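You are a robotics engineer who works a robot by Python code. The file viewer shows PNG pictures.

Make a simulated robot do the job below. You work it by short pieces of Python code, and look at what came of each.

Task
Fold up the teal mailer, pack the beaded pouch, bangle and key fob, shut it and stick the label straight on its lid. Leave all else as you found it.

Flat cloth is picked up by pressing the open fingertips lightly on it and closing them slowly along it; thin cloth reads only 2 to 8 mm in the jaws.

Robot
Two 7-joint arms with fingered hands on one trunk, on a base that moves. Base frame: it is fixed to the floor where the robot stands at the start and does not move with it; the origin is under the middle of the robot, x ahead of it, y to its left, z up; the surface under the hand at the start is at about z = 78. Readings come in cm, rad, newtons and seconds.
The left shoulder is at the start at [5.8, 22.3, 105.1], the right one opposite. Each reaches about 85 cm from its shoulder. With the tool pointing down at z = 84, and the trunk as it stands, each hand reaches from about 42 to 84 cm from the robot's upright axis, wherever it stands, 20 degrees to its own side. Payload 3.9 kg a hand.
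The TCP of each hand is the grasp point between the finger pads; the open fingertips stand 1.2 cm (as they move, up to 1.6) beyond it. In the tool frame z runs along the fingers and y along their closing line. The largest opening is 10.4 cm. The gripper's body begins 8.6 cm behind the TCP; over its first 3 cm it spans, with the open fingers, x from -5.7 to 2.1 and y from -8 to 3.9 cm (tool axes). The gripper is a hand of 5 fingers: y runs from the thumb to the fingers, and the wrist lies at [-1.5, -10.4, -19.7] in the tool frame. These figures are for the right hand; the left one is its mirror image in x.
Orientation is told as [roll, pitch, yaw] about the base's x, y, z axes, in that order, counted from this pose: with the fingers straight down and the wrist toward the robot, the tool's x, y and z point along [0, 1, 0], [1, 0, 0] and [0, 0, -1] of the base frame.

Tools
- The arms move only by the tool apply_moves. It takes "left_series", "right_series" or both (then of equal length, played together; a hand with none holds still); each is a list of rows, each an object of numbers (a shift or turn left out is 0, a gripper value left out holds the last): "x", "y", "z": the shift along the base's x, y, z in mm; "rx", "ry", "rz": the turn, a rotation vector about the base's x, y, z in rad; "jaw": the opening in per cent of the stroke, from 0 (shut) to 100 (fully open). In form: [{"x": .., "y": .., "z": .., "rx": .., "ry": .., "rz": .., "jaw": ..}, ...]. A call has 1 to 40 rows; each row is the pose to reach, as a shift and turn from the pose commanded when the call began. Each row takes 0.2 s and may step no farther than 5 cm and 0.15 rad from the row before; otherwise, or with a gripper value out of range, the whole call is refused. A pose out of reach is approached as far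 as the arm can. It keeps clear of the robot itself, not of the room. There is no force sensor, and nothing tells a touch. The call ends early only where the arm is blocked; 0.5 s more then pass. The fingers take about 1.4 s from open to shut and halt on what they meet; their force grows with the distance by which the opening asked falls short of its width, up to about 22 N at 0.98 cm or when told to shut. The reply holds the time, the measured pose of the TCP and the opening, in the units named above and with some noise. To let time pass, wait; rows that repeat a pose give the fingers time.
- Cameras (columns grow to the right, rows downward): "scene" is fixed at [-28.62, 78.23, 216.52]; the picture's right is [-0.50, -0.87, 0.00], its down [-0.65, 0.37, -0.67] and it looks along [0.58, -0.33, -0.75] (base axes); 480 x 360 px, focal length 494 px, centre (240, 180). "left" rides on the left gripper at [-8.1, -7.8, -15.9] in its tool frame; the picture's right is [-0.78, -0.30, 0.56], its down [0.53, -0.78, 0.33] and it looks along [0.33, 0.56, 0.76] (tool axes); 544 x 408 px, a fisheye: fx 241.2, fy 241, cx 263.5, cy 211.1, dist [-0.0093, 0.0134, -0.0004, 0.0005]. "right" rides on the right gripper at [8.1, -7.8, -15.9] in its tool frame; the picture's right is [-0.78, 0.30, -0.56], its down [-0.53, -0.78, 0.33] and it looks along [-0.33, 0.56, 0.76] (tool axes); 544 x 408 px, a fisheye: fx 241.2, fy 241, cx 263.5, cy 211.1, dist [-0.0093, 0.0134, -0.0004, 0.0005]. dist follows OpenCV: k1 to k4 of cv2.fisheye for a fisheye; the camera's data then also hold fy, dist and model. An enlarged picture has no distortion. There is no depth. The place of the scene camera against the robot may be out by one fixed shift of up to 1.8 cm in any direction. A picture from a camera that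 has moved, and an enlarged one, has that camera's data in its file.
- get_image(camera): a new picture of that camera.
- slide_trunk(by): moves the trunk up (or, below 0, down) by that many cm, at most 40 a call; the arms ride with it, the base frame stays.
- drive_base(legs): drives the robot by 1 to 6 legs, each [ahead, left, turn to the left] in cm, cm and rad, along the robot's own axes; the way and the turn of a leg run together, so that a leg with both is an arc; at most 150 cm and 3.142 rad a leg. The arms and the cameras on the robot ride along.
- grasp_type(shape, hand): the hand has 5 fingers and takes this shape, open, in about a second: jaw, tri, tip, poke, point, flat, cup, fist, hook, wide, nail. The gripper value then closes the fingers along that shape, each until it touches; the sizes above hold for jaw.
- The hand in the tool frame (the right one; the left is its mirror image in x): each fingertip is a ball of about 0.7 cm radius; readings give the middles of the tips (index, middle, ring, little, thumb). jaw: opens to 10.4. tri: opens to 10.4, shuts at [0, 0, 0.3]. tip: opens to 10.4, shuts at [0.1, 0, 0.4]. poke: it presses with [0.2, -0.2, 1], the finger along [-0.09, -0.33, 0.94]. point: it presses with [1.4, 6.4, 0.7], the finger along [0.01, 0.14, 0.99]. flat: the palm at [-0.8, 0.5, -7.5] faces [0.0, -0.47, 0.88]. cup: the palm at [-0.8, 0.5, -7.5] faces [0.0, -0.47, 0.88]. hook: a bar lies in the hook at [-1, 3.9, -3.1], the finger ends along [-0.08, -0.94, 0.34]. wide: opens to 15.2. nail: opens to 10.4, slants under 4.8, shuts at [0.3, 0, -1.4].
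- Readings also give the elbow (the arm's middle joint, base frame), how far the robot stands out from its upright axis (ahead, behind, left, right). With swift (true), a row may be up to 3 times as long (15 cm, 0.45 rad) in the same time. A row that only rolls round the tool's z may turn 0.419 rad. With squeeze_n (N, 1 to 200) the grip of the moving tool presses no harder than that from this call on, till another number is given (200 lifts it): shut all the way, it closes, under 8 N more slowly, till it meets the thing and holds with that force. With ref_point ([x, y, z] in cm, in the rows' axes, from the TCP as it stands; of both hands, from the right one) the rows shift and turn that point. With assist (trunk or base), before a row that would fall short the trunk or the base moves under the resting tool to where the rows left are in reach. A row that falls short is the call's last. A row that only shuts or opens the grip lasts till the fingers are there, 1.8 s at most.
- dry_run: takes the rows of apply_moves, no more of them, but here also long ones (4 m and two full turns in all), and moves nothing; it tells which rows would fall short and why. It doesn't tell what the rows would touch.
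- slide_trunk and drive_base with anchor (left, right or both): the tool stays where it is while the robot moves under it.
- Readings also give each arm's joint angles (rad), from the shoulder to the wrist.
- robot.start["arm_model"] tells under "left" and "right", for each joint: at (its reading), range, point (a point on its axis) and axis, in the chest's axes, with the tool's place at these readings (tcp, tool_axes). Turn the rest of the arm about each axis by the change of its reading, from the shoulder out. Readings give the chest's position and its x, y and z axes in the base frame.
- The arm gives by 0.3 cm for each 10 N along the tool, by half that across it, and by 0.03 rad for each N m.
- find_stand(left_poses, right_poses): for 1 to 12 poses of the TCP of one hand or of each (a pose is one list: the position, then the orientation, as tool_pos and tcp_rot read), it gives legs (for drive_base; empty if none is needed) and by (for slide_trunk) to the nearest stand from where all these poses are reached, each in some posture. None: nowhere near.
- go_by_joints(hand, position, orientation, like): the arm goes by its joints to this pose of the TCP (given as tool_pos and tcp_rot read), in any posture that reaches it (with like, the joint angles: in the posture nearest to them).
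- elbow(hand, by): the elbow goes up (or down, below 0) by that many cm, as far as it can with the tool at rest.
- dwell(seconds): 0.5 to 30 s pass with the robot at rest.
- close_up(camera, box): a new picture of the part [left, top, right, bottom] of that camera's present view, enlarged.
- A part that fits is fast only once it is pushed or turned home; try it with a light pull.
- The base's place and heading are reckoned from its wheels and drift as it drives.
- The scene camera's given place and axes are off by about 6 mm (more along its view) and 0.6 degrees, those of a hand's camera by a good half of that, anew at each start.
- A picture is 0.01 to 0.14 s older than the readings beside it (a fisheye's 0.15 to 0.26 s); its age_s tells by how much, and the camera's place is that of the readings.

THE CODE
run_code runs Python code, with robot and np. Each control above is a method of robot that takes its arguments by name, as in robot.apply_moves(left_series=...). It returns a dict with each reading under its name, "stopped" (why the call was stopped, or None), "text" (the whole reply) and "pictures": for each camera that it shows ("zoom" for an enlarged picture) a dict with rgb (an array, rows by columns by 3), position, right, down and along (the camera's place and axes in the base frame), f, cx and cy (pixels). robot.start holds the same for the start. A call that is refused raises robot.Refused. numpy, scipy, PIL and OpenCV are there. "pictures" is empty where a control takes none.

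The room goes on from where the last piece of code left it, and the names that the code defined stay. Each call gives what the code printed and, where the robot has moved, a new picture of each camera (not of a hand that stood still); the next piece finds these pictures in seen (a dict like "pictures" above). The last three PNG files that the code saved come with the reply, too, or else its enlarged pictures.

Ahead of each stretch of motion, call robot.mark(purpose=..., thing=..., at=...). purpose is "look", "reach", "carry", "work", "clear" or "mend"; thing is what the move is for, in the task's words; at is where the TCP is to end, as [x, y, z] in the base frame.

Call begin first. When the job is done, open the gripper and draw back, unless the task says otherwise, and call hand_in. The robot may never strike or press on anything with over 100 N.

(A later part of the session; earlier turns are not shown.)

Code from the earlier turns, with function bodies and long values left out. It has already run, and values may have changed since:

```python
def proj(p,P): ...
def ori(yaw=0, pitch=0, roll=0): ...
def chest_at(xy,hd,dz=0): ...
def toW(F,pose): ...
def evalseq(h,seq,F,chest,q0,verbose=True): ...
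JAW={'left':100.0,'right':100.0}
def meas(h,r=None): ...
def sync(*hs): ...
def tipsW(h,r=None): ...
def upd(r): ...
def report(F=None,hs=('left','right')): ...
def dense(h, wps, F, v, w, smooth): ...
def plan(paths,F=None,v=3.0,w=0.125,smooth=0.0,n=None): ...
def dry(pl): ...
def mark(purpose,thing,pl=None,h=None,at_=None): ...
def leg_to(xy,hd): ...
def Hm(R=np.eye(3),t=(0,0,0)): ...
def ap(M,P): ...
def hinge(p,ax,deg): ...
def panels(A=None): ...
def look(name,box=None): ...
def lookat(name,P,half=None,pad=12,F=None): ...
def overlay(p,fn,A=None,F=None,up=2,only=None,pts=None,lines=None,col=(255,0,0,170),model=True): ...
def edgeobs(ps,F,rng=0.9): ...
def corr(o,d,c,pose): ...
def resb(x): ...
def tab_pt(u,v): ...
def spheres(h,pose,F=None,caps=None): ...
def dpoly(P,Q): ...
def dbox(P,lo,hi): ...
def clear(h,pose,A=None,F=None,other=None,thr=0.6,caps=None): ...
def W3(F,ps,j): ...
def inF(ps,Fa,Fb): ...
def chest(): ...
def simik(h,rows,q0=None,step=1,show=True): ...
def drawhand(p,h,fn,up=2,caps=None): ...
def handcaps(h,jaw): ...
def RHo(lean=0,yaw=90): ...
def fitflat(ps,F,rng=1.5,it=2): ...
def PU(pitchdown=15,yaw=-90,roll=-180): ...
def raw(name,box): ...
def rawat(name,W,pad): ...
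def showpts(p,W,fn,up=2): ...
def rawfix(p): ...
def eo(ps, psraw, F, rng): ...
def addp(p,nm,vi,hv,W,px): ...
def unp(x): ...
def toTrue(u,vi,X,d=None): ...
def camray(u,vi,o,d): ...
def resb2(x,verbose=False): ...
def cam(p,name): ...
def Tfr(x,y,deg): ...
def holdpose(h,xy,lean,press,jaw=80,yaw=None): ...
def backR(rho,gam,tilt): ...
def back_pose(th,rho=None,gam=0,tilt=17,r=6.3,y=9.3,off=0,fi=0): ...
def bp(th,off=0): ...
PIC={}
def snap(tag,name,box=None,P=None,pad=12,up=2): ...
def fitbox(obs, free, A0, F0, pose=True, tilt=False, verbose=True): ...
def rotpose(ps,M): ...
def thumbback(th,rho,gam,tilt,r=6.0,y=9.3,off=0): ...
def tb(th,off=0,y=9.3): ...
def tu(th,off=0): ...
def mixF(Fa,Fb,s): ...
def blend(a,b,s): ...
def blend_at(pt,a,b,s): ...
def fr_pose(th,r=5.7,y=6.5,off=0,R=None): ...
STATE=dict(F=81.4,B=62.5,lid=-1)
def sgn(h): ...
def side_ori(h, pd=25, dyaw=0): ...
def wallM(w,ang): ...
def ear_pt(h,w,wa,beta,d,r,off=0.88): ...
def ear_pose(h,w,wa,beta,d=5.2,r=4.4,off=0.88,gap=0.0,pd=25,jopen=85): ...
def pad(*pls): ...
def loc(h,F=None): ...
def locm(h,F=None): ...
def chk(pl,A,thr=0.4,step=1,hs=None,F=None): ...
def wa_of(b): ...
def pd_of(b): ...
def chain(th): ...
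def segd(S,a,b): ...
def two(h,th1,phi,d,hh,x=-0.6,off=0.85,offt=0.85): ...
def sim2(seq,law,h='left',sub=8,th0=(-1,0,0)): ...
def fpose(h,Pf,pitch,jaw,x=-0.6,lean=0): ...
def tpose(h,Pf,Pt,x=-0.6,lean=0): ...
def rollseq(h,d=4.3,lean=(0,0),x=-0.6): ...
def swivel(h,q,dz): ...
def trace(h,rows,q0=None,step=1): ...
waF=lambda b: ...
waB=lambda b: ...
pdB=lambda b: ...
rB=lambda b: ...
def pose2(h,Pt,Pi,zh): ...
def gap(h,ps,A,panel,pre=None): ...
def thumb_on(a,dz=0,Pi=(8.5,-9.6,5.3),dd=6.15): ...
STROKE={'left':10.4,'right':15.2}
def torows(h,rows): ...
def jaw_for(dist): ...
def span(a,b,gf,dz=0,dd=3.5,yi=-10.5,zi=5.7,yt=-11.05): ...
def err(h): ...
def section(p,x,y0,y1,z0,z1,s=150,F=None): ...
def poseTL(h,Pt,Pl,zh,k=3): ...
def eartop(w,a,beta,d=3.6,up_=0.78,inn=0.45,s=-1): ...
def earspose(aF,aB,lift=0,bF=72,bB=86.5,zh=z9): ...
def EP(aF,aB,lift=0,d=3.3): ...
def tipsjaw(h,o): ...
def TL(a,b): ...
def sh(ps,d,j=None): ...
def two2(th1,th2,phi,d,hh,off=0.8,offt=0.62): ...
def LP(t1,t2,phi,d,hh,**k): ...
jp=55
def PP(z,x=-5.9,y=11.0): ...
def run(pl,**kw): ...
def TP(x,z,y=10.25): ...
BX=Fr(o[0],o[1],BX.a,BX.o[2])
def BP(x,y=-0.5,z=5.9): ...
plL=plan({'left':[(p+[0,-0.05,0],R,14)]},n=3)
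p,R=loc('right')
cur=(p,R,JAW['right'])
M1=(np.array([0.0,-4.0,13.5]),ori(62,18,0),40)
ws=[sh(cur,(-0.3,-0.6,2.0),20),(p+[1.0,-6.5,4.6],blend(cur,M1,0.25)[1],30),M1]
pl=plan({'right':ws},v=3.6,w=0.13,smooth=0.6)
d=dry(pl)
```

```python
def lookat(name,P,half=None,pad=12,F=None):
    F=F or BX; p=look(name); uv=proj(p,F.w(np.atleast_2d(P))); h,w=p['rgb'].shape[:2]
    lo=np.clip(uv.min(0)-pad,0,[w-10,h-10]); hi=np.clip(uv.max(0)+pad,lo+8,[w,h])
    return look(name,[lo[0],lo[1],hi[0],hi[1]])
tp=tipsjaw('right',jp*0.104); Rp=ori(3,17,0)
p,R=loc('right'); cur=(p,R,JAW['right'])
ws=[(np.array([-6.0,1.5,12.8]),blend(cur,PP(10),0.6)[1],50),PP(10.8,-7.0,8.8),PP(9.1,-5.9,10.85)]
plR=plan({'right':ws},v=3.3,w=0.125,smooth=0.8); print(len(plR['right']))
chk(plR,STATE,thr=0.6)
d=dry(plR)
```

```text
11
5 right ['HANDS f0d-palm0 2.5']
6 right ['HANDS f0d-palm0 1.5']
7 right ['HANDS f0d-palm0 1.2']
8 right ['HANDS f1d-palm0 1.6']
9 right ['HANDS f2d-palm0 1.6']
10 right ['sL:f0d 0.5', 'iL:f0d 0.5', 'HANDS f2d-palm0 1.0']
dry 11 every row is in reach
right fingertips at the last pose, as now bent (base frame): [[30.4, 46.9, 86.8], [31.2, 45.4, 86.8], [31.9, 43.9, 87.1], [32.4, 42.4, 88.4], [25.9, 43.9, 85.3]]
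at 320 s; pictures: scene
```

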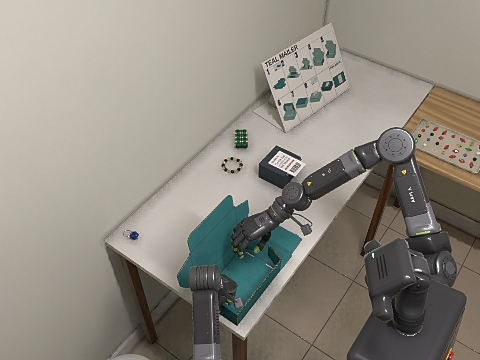

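```python
p,R=loc('left')
plL=plan({'left':[(p+[0,0.03,0],R,4)]},n=3); plL['left']+=[plL['left'][-1]]*2
mark('work','teal mailer left inner wall',plL); r=run(plL,squeeze_n=12); report()
snap('r1','right',[140,186,176,214]); snap('r2','right',[138,145,170,177])
overlay(PIC['r1'],'o0.png',dict(STATE,oL=90,sL=62,iL=118),only=['iL']+[n for n in panels(STATE) if n.startswith('slot')])
```

```text
t 321.3 stopped None
left tcp [-1.06 11.    3.15] err [-0.08 -0.18 -0.2 ] [ 0.004  0.001 -0.001] open 1.09 jaw q [ 1.22  0.4  -0.86  1.58  1.27 -1.7  -0.65] elbow [-20.  36.  13.]
   tips [[-1.65, 10.09, 2.57], [0.04, 10.0, 2.68], [1.72, 10.16, 3.06], [3.14, 9.75, 4.17], [-1.06, 12.15, 3.27]]
right tcp [-0.11 -3.76 13.44] err [-0.11  0.24 -0.06] [-0.001  0.006 -0.002] open 4.18 wide q [ 2.5   0.57 -2.55  1.9   0.39  0.19  1.58] elbow [-25. -37.  45.]
   tips [[0.7, -0.99, 13.98], [2.11, -1.79, 13.91], [3.55, -2.65, 14.27], [4.86, -3.58, 15.52], [-1.35, -6.04, 12.32]]
at 321 s; pictures: scene, r1.png, r2.png, o0.png
```

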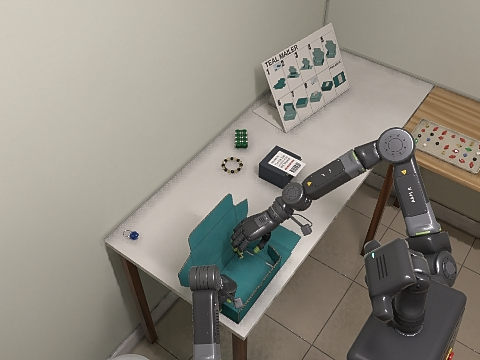

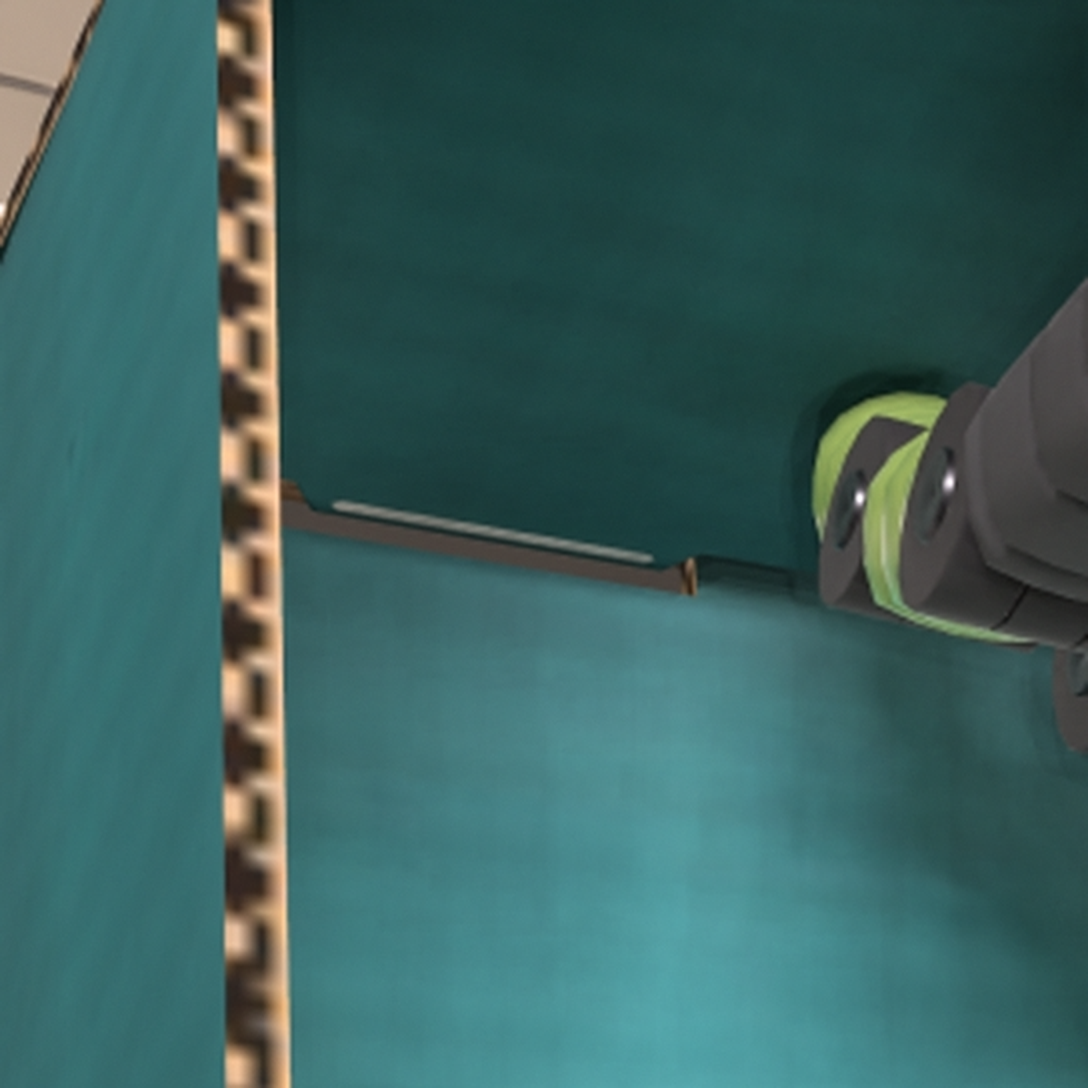

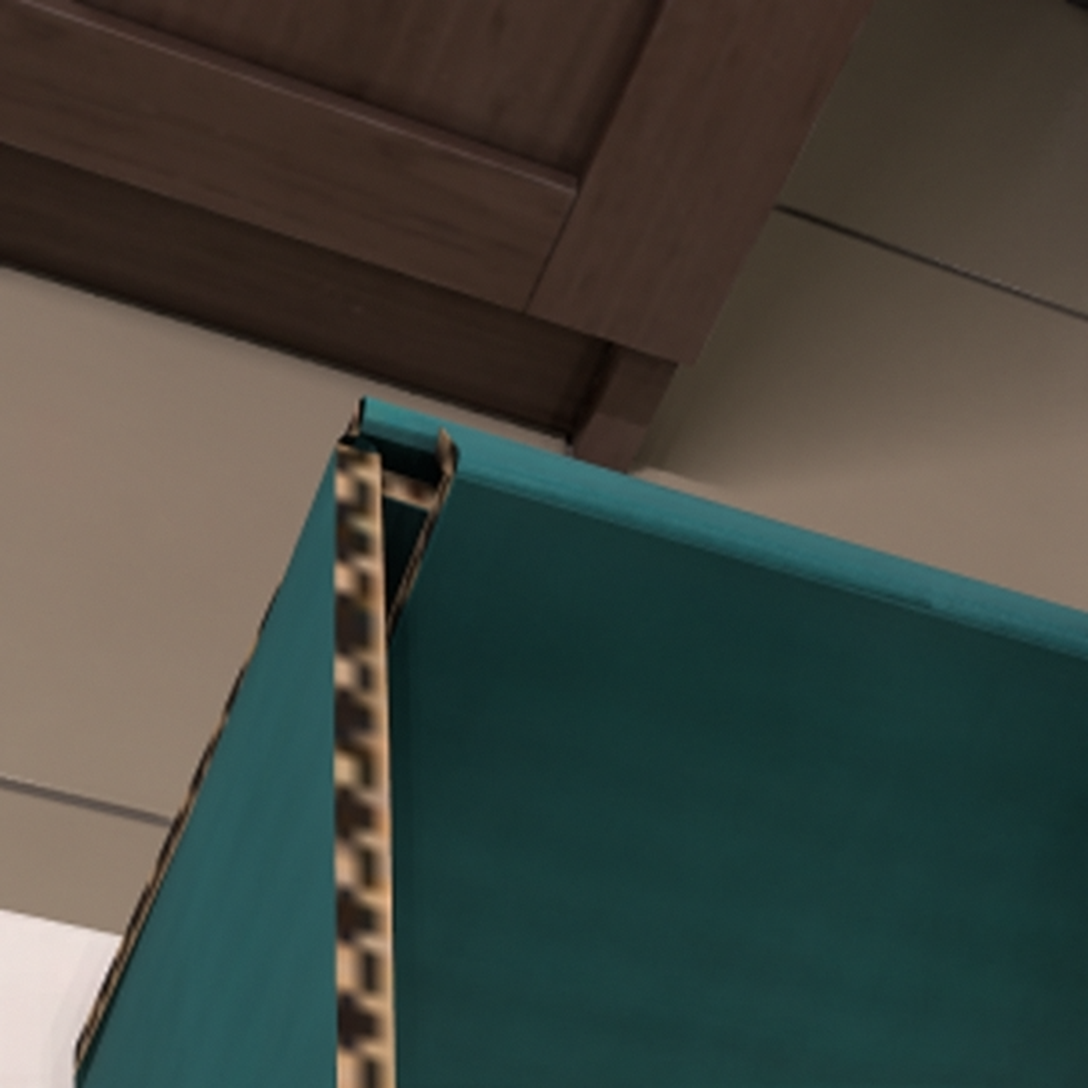

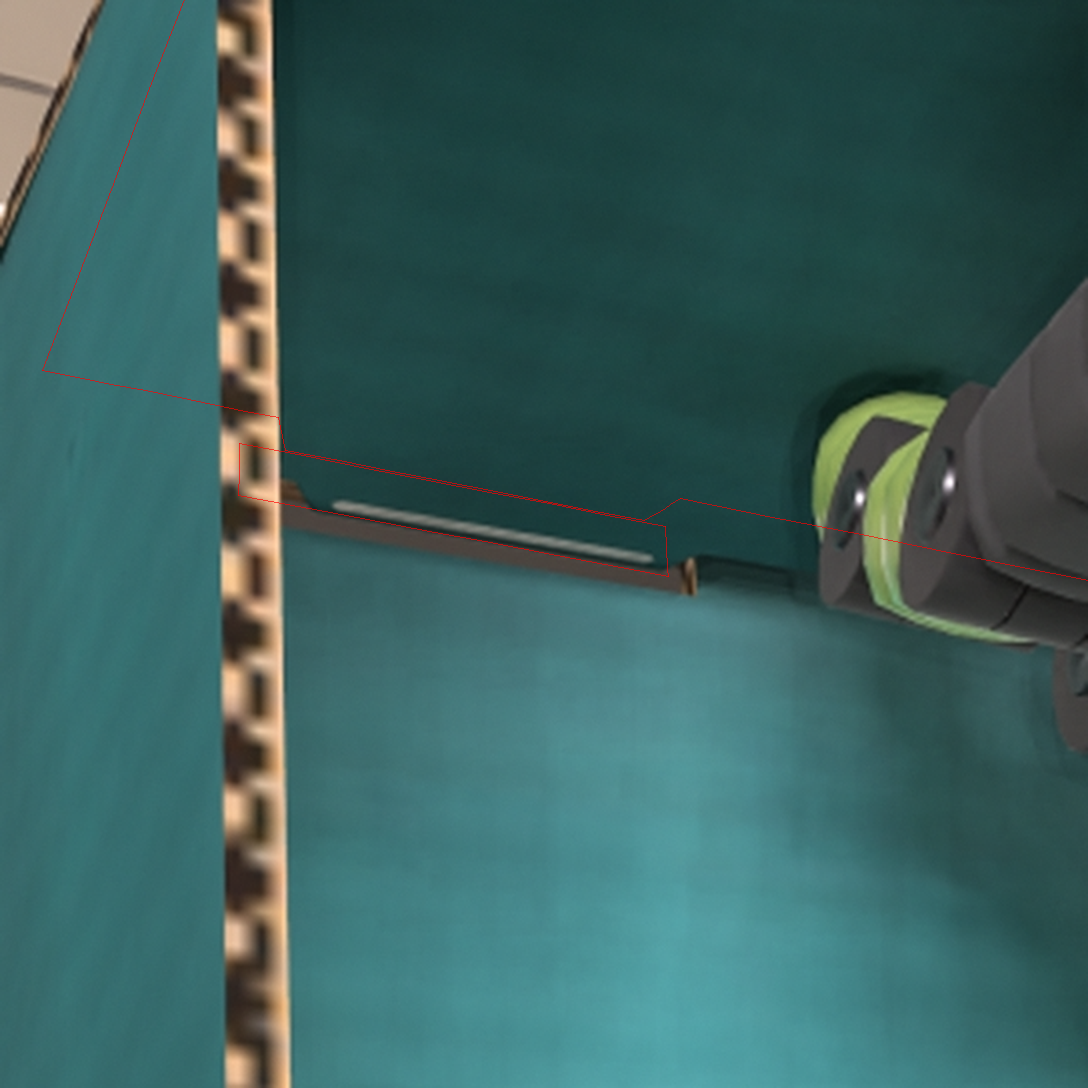

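```python
snap('s2','scene',[185,195,315,345]); snap('r0','right'); snap('l3','left',[270,170,370,270])
```

```text
at 321 s; pictures: s2.png, r0.png, l3.png
```

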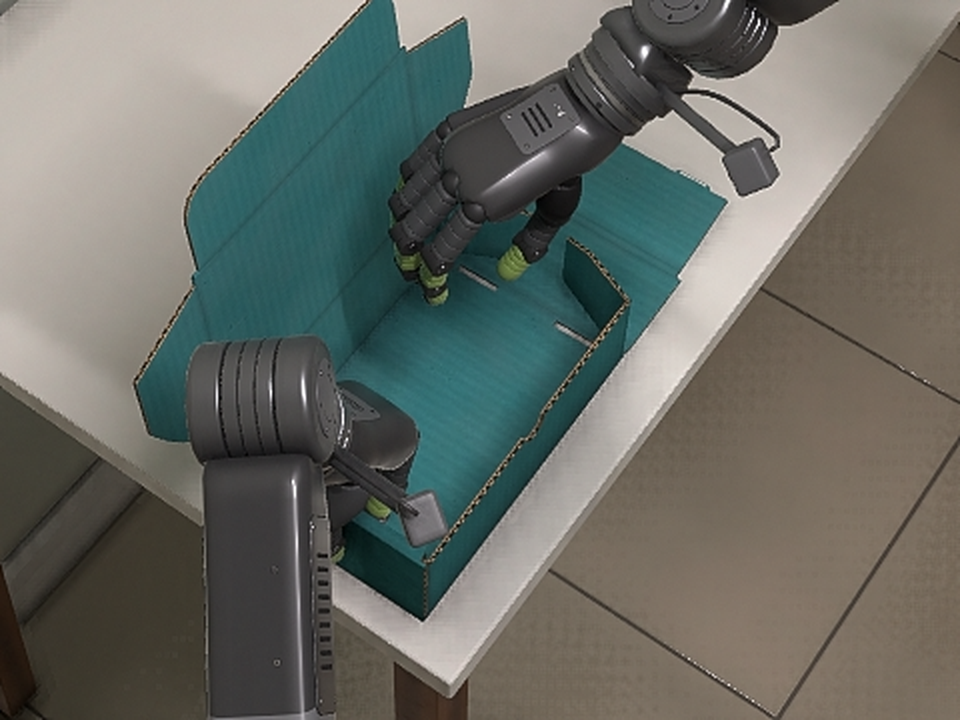

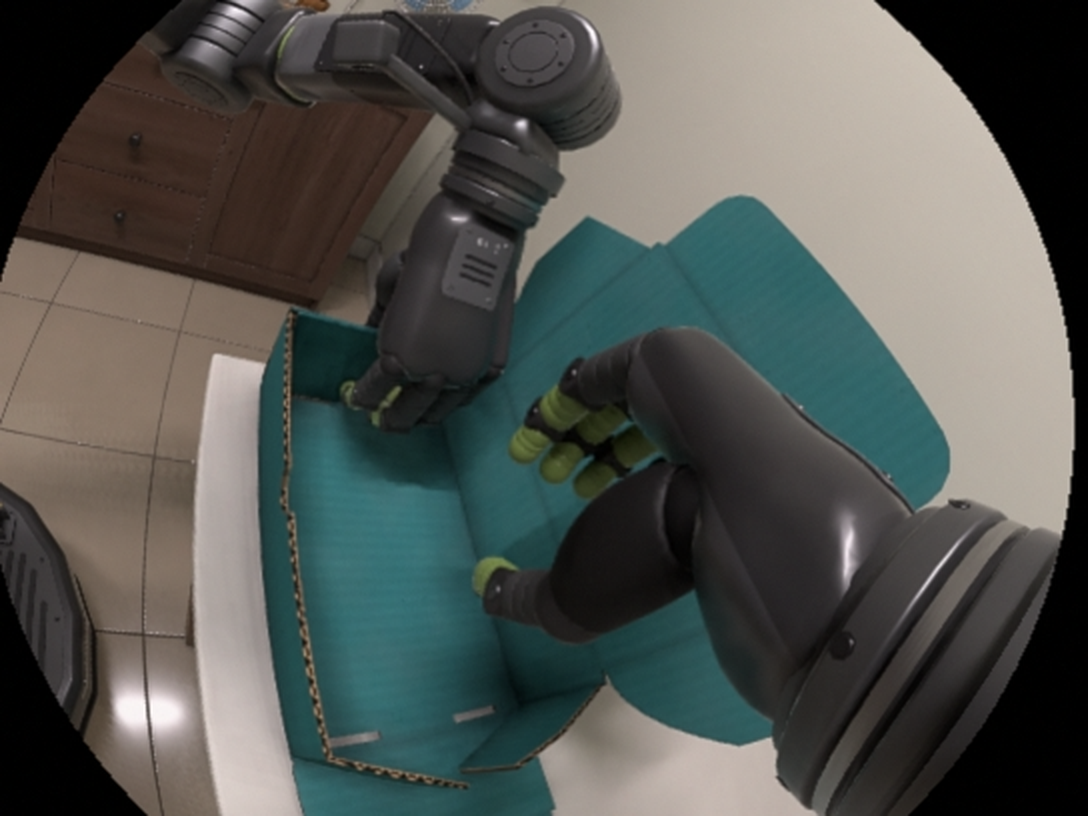

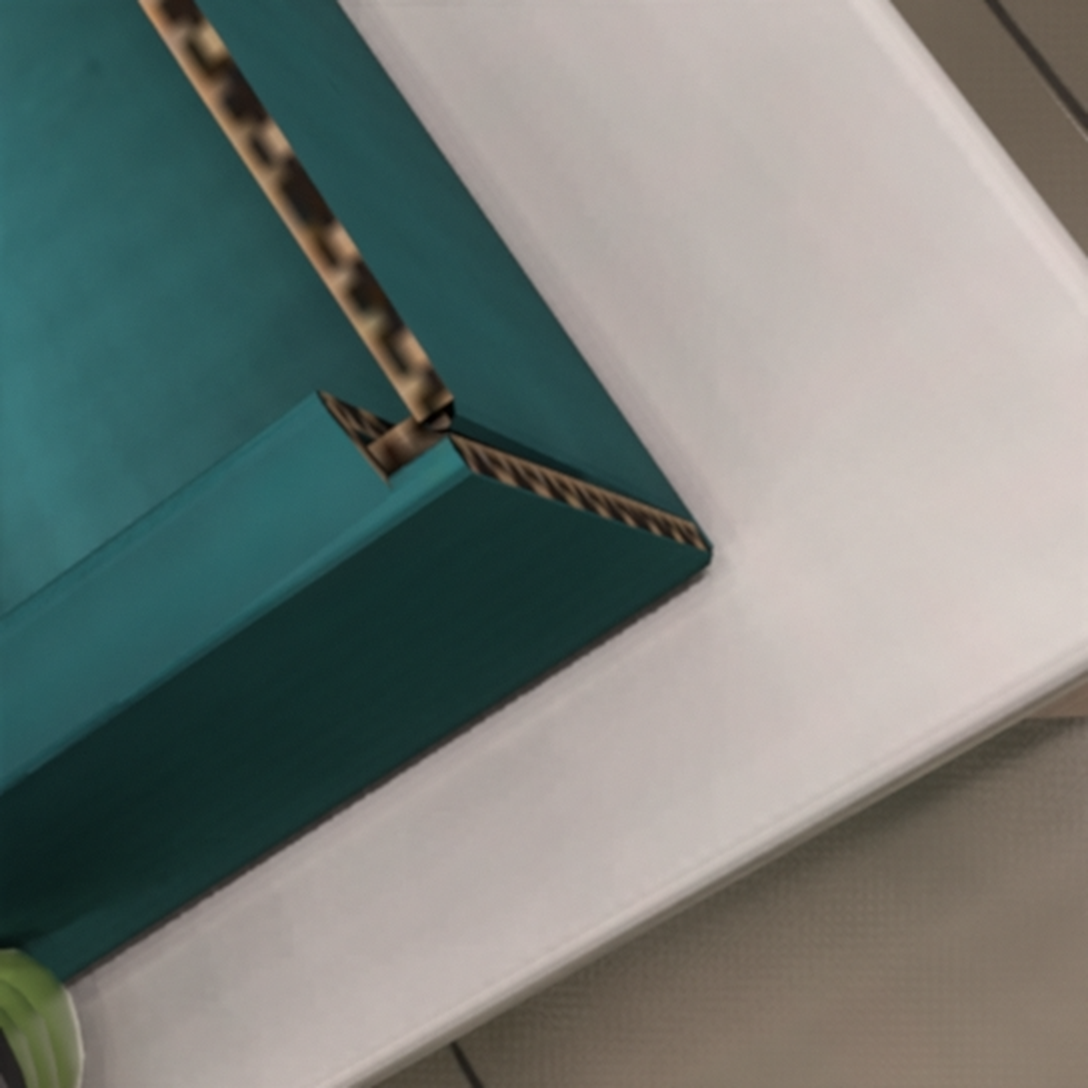

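```python
obs=[('s2','F',6,628,299),('s2','lid',2,194,276),('s2','lid',3,407,53),('s2','dL',5,135,383),('s2','dR',5,465,17),('s2','iR',11,726,200),('s2','oL',0,425,619),('s2','eFR',3,570,240),
('l3','oL',3,458,452),('l3','oL',0,712,555),('l3','F',2,437,410),('l3','iL',0,325,397),
('r0','F',6,328,760),('r0','F',0,293,755),('r0','B',3,606,679),('r0','B',0,521,702),('r0','eBR',3,466,770),('r0','eFR',3,466,787),('r0','dL',5,588,216),('r2','iL',0,452,462),('r2','oL',3,364,408),('r2','F',2,360,447)]
A,Fn=fitbox(obs,['F','B','lid','eFR','eBR','oL','sL','iL'],dict(STATE,B=88),BX)
print(Fn.l(tipsW('left')).round(2))
```

```text
s2 F 6 0.24;  s2 lid 2 0.3;  s2 lid 3 0.4;  s2 dL 5 0.23;  s2 dR 5 0.11;  s2 iR 11 0.39;  s2 oL 0 0.18;  s2 eFR 3 0.4;  l3 oL 3 0.22;  l3 oL 0 0.23;  l3 F 2 0.19;  l3 iL 0 0.16;  r0 F 6 0.27;  r0 F 0 0.2;  r0 B 3 0.8;  r0 B 0 0.14;  r0 eBR 3 1.11;  r0 eFR 3 0.2;  r0 dL 5 0.31;  r2 iL 0 0.05;  r2 oL 3 0.11;  r2 F 2 0.07;
pose in T [ 11.42 -13.88  -0.05] 0.7 tilt [ 0. -0.] {'F': np.float64(88.6), 'B': np.float64(94.1), 'lid': np.float64(-14.5), 'eFR': np.float64(65.7), 'eBR': np.float64(69.2), 'oL': np.float64(89.9), 'sL': np.float64(79.5), 'iL': np.float64(118.0)}
[[-1.79 10.32  2.57]
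 [-0.1  10.2   2.68]
 [ 1.57 10.32  3.06]
 [ 2.99  9.88  4.17]
 [-1.16 12.36  3.27]]
at 321 s; pictures: none, as the robot has not moved
```

```python
obs=[o for o in obs if o[1]!='eBR']+[('r0','eBR',3,522,768),('r1','iL',(2,11),750,563)]
A,Fn=fitbox(obs,['F','B','lid','eFR','eBR','oL','sL','iL'],dict(STATE,B=88),BX,tilt=True)
print(Fn.l(tipsW('left')).round(2)); overlay(PIC['s2'],'o0.png',A,Fn); overlay(PIC['r0'],'o1.png',A,Fn)
```

```text
s2 F 6 0.14;  s2 lid 2 0.18;  s2 lid 3 0.39;  s2 dL 5 0.01;  s2 dR 5 0.09;  s2 iR 11 0.15;  s2 oL 0 0.16;  s2 eFR 3 0.29;  l3 oL 3 0.13;  l3 oL 0 0.2;  l3 F 2 0.17;  l3 iL 0 0.12;  r0 F 6 0.24;  r0 F 0 0.24;  r0 B 3 0.07;  r0 B 0 0.1;  r0 eFR 3 0.11;  r0 dL 5 0.04;  r2 iL 0 0.11;  r2 oL 3 0.09;  r2 F 2 0.13;  r0 eBR 3 0.03;  r1 iL (2, 11) 0.0;
pose in T [ 11.56 -13.81  -0.24] 1.1 tilt [ 0.7 -0.9] {'F': np.float64(89.0), 'B': np.float64(83.8), 'lid': np.float64(0.7), 'eFR': np.float64(64.8), 'eBR': np.float64(64.2), 'oL': np.float64(89.3), 'sL': np.float64(66.4), 'iL': np.float64(111.8)}
[[-1.82 10.3   2.66]
 [-0.13 10.16  2.75]
 [ 1.55 10.28  3.09]
 [ 2.99  9.84  4.19]
 [-1.16 12.35  3.32]]
at 321 s; pictures: o0.png, o1.png
```

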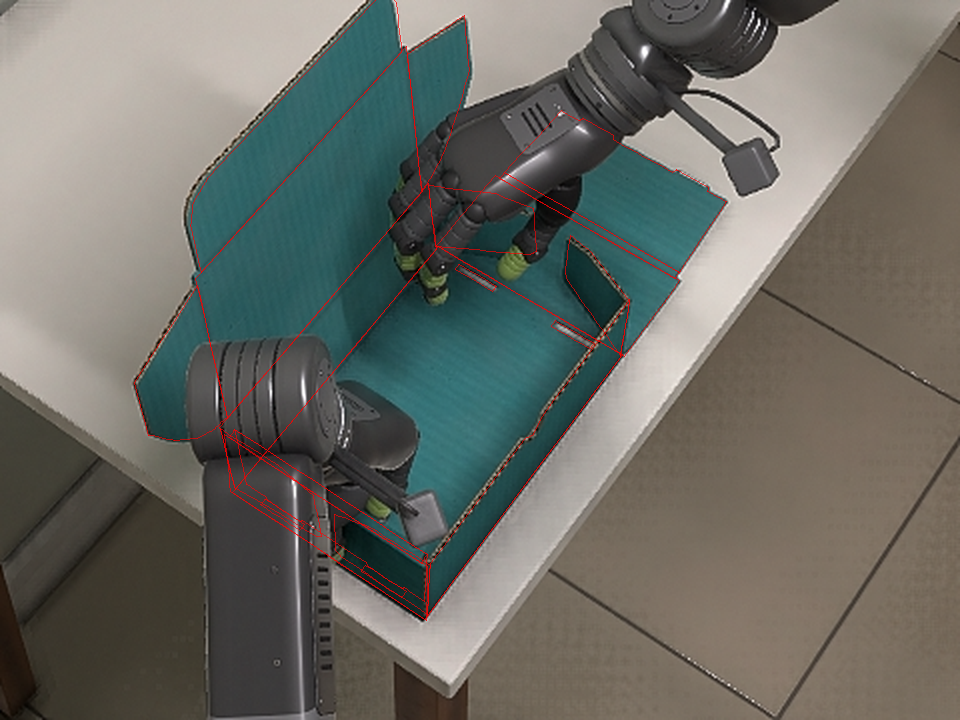

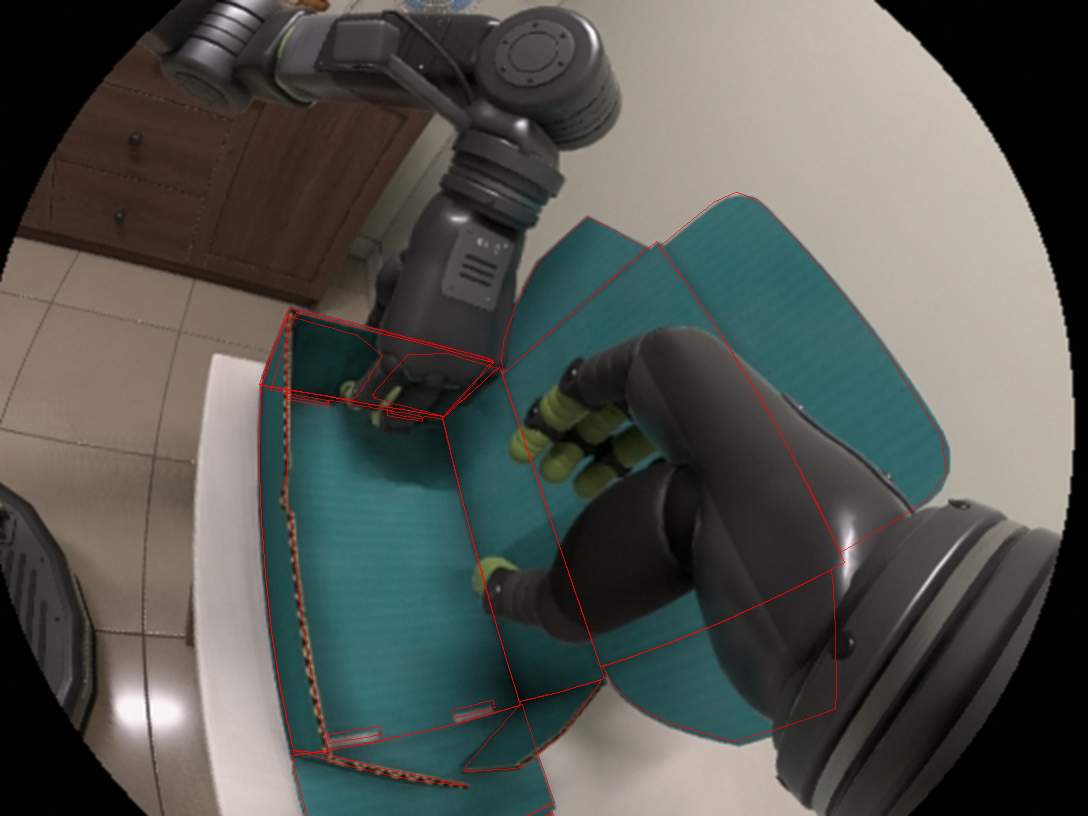

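```python
A,Fn=fitbox(obs,['F','B','lid','eFR','eBR','oL','sL','iL'],dict(STATE,B=85),BX,verbose=False); BX=Fn; STATE.update(A)
p,R=loc('right'); cur=(p,R,JAW['right'])
ws=[(np.array([-6.0,1.5,12.8]),blend(cur,PP(10),0.6)[1],50),PP(10.8,-7.0,8.8),PP(9.1,-6.0,10.85)]
plR=plan({'right':ws},v=3.3,w=0.125,smooth=0.8)
mark('reach','teal mailer left wall top',plR)
r=run(plR); report()
snap('l3','left',[270,170,370,270]); snap('r0','right',[230,205,290,265])
```

```text
pose in T [ 11.42 -13.85  -0.06] 0.8 tilt [ 0. -0.] {'F': np.float64(88.6), 'B': np.float64(84.6), 'lid': np.float64(0.5), 'eFR': np.float64(65.4), 'eBR': np.float64(64.4), 'oL': np.float64(90.0), 'sL': np.float64(78.6), 'iL': np.float64(100.6)}
t 324.6 stopped None
left tcp [-1.17 11.3   3.16] err [-0.09 -0.07 -0.2 ] [ 0.004  0.001 -0.001] open 1.09 jaw q [ 1.23  0.4  -0.86  1.59  1.28 -1.7  -0.64] elbow [-19.  37.  13.]
   tips [[-1.64, 10.45, 2.62], [-0.09, 10.28, 2.68], [1.47, 10.41, 3.0], [3.06, 10.07, 4.2], [-1.15, 12.45, 3.27]]
right tcp [-9.3  10.15  8.24] err [ 0.17  0.09 -0.15] [ 0.004  0.006 -0.001] open 5.55 wide q [ 2.2  -0.03 -1.99  2.12  0.92 -1.47  2.23] elbow [-17. -17.  41.]
   tips [[-5.83, 10.94, 8.9], [-5.73, 9.18, 8.84], [-5.71, 7.65, 9.38], [-5.8, 6.16, 10.39], [-12.75, 10.03, 6.93]]
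at 325 s; pictures: scene, right, l3.png, r0.png
```

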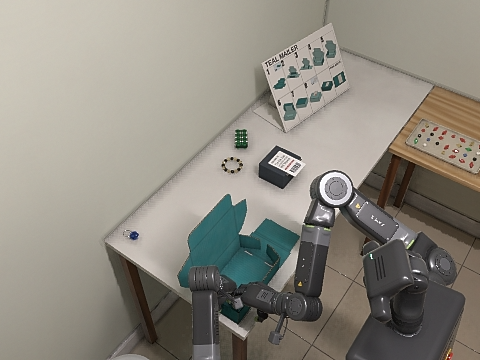

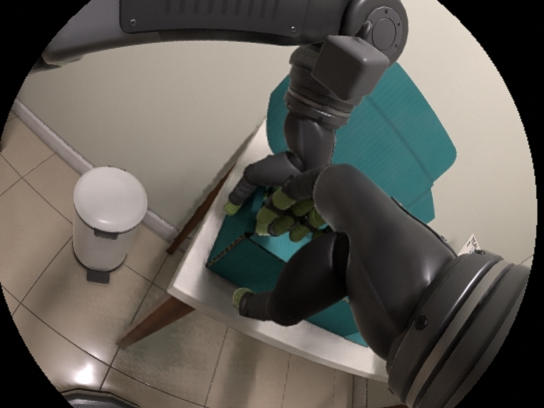

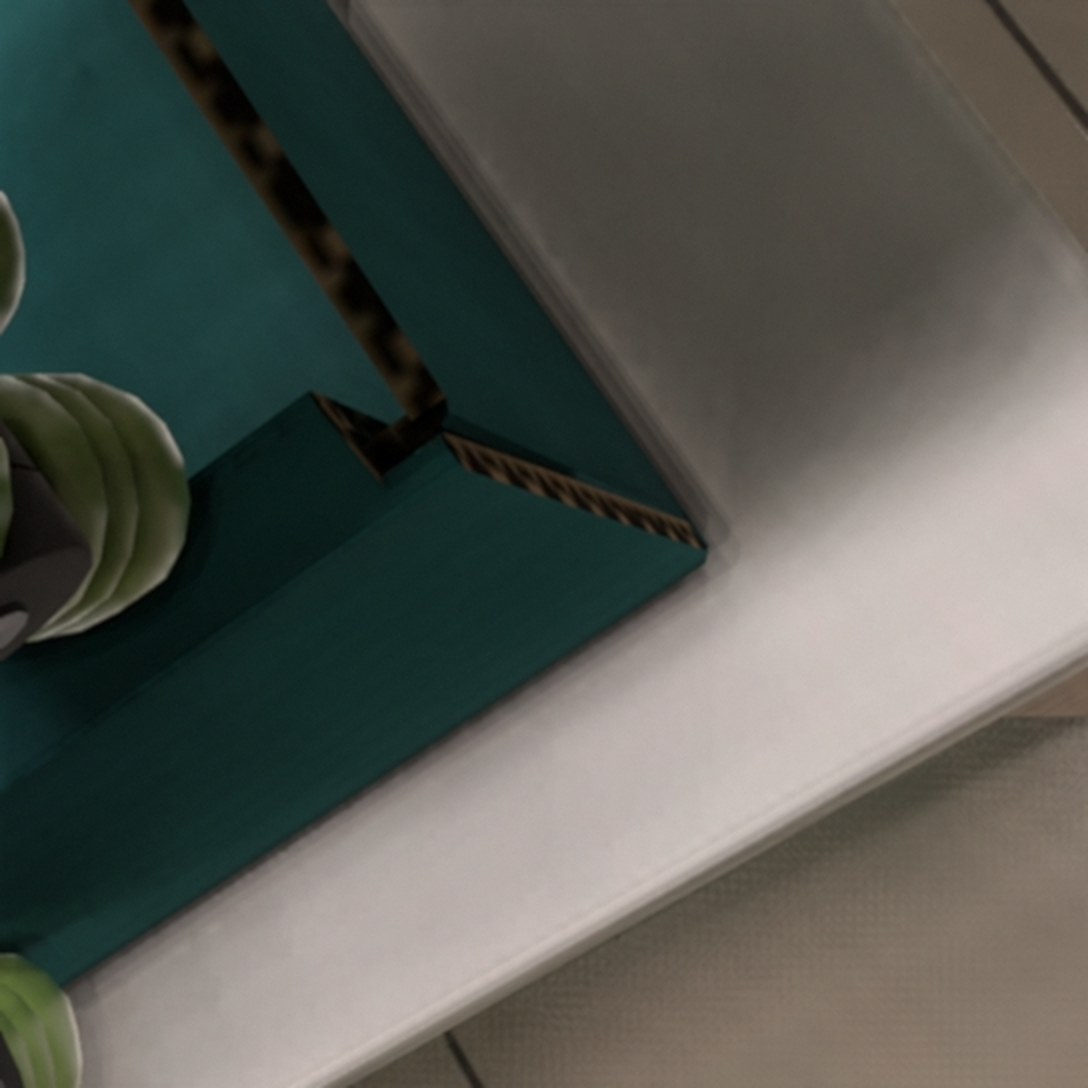

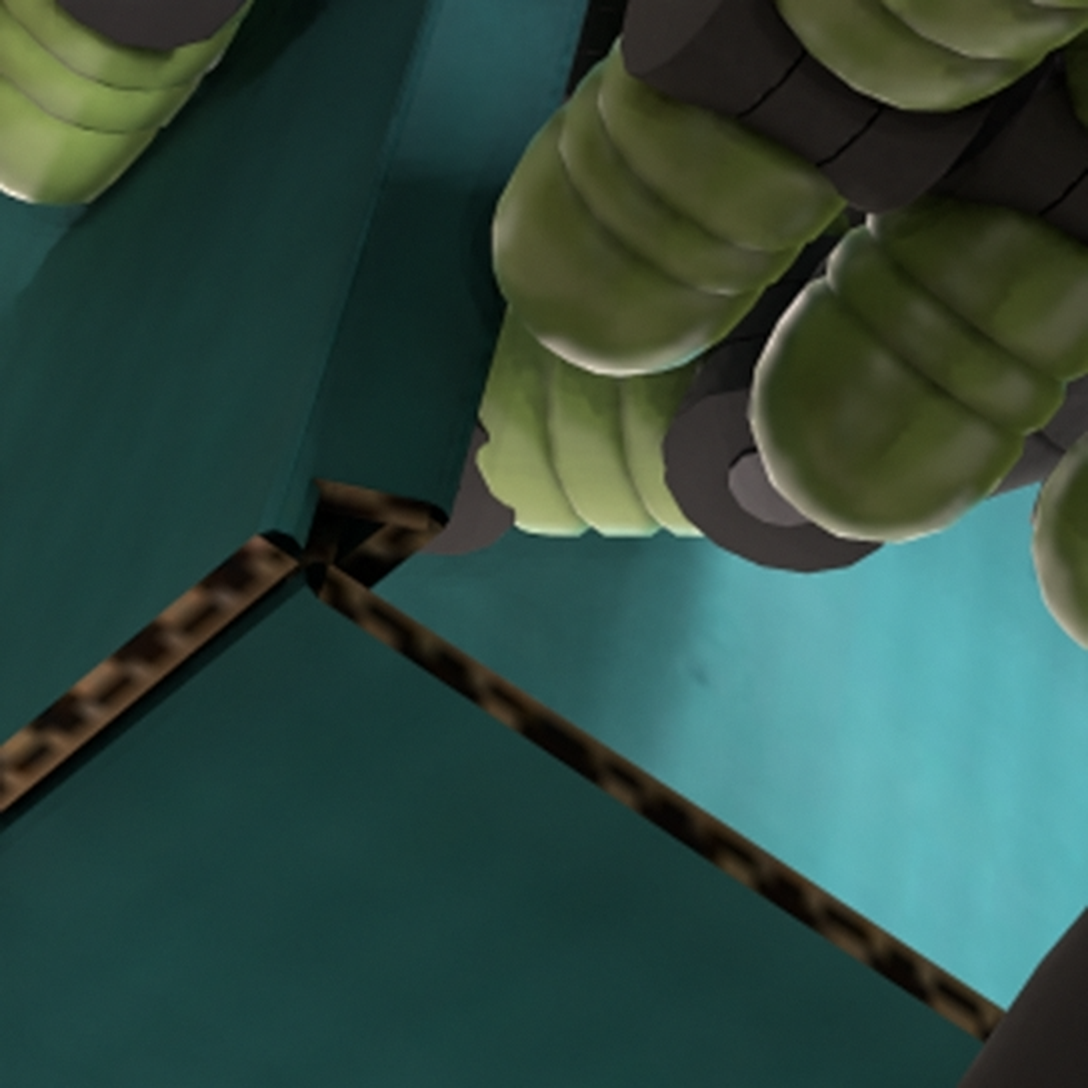

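```python
plR=plan({'right':[PP(8.75,-6.05,11.2),PP(7.0,-6.05,11.2)]},n=5)
p,R=loc('left'); a=[W3(BX,(p+[0,0,-u],R),JAW['left']) for u in (0,0,0.15,0.35,0.5)]
pl=pad(plR,{'left':a})
mark('work','teal mailer left wall top',pl,h='right')
r=run(pl); report()
snap('s2','scene',[185,195,315,345]); overlay(PIC['s2'],'o0.png',STATE)
snap('l3','left',[270,170,370,270]); snap('r0','right',[230,205,290,265])
```

```text
t 326.0 stopped None
left tcp [-1.1  11.21  2.87] err [-0.01 -0.16  0.01] [ 0.004 -0.004  0.001] open 1.08 jaw q [ 1.21  0.4  -0.87  1.57  1.26 -1.68 -0.66] elbow [-19.  37.  13.]
   tips [[-1.63, 10.44, 2.25], [0.06, 10.37, 2.47], [1.55, 10.32, 2.73], [3.14, 9.99, 3.93], [-0.96, 12.43, 3.04]]
right tcp [-9.53 10.57  7.12] err [-0.01  0.16  0.83] [ 0.012 -0.03  -0.006] open 5.7 wide q [ 2.03 -0.02 -1.96  2.1   0.78 -1.59  2.2 ] elbow [-16. -17.  36.]
   tips [[-5.89, 11.26, 7.98], [-5.99, 9.58, 7.84], [-5.99, 8.04, 8.36], [-6.13, 6.55, 9.36], [-12.93, 10.48, 5.69]]
at 326 s; pictures: scene, right, left, o0.png, l3.png, r0.png
```

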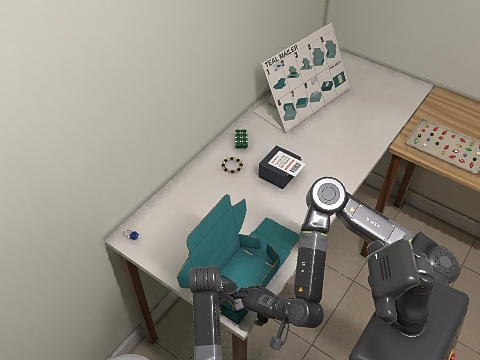

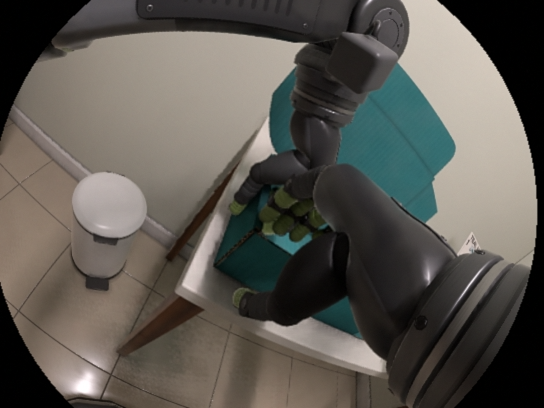

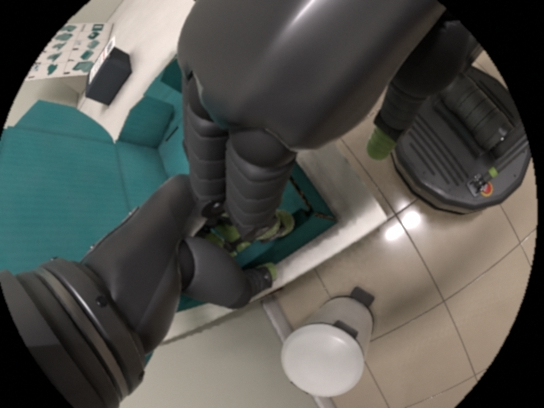

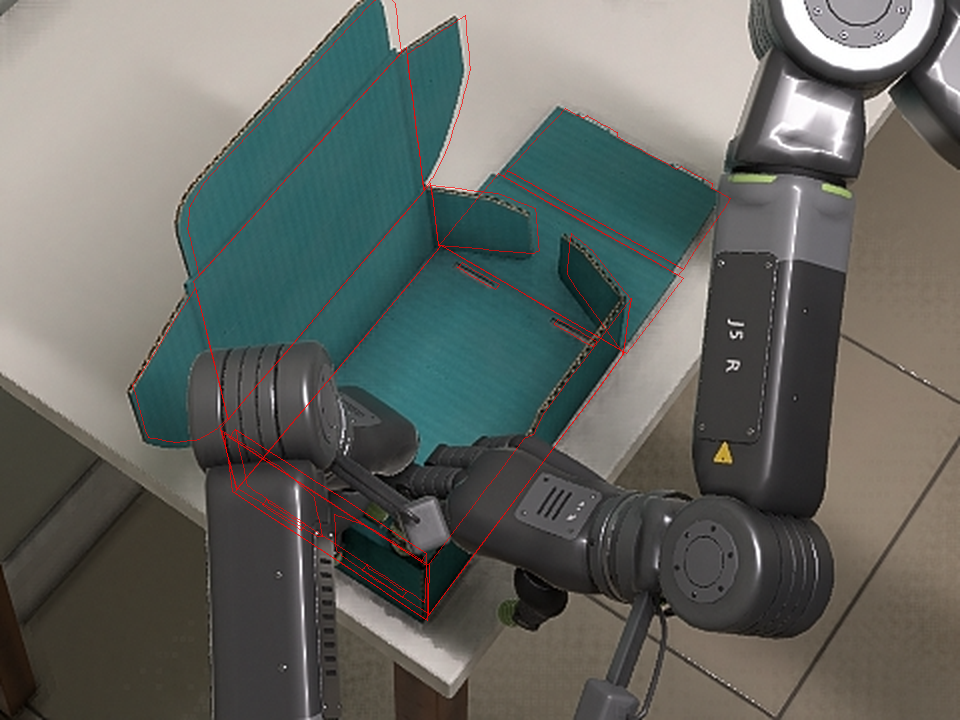

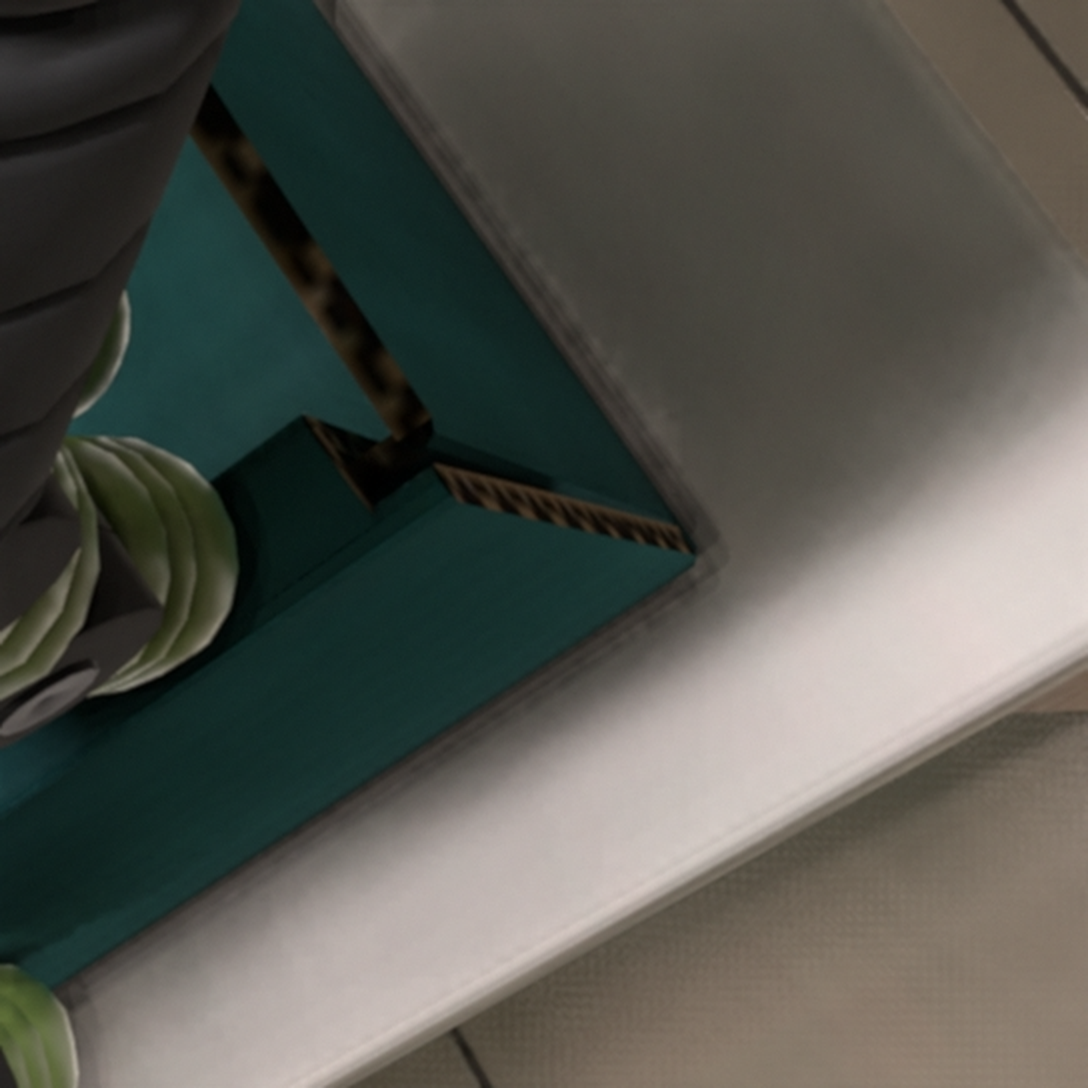

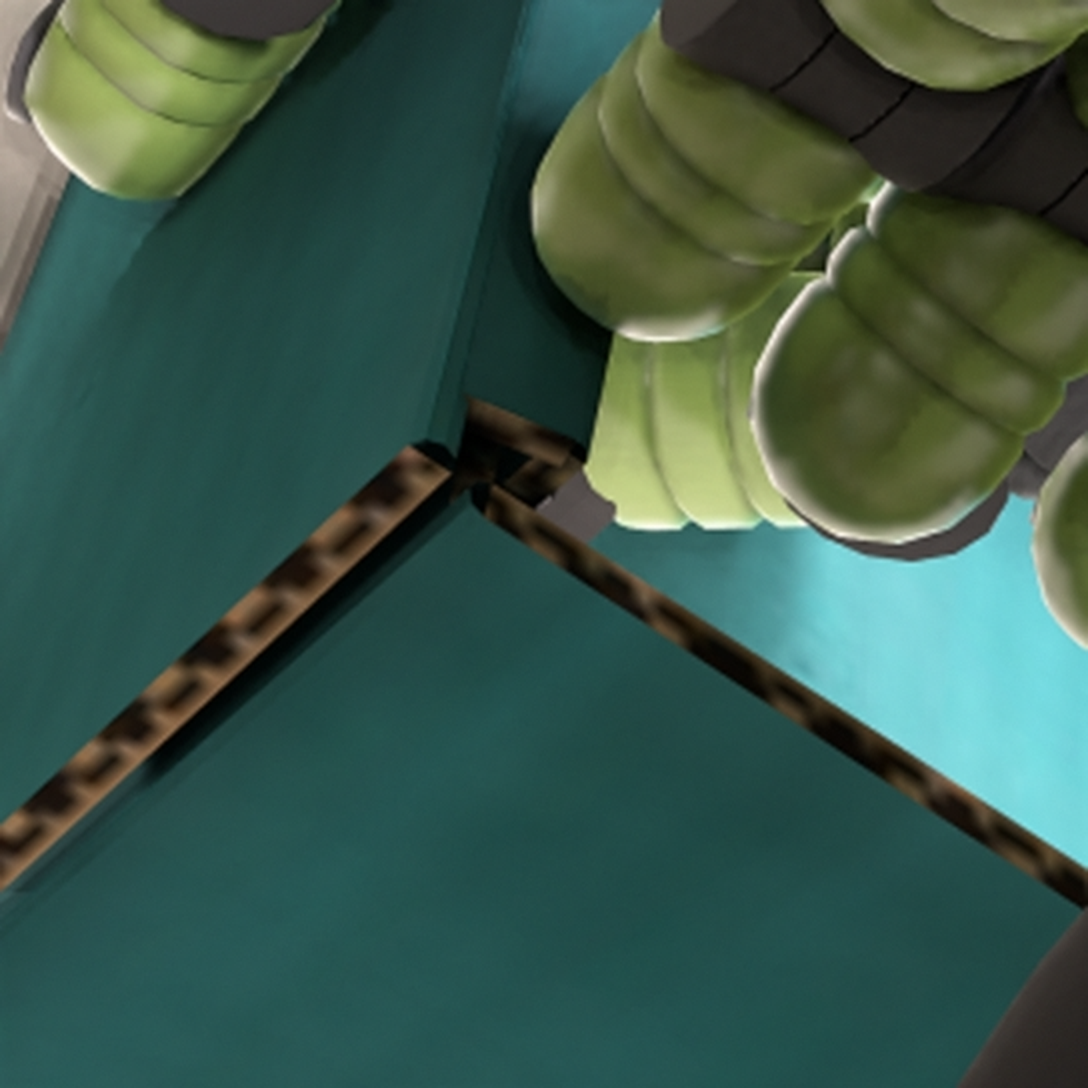

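```python
print(JAW,STROKE)
print(BX.__dict__)
report()
snap('s0','scene',[185,195,315,345])
```

```text
{'left': 4.0, 'right': 55.0} {'left': 10.4, 'right': 15.2}
{'o': array([41.292, 39.655, 78.064]), 'a': np.float64(0.4448458097170481), 'R': array([[ 0.903, -0.43 , -0.   ],
       [ 0.43 ,  0.903, -0.   ],
       [ 0.   ,  0.   ,  1.   ]])}
t 326.0 stopped None
left tcp [-1.1  11.21  2.87] err [-0.01 -0.16  0.01] [ 0.004 -0.004  0.001] open 1.08 jaw q [ 1.21  0.4  -0.87  1.57  1.26 -1.68 -0.66] elbow [-19.  37.  13.]
   tips [[-1.63, 10.44, 2.25], [0.06, 10.37, 2.47], [1.55, 10.32, 2.73], [3.14, 9.99, 3.93], [-0.96, 12.43, 3.04]]
right tcp [-9.53 10.57  7.12] err [-0.01  0.16  0.83] [ 0.012 -0.03  -0.006] open 5.7 wide q [ 2.03 -0.02 -1.96  2.1   0.78 -1.59  2.2 ] elbow [-16. -17.  36.]
   tips [[-5.89, 11.26, 7.98], [-5.99, 9.58, 7.84], [-5.99, 8.04, 8.36], [-6.13, 6.55, 9.36], [-12.93, 10.48, 5.69]]
at 326 s; pictures: s0.png
```

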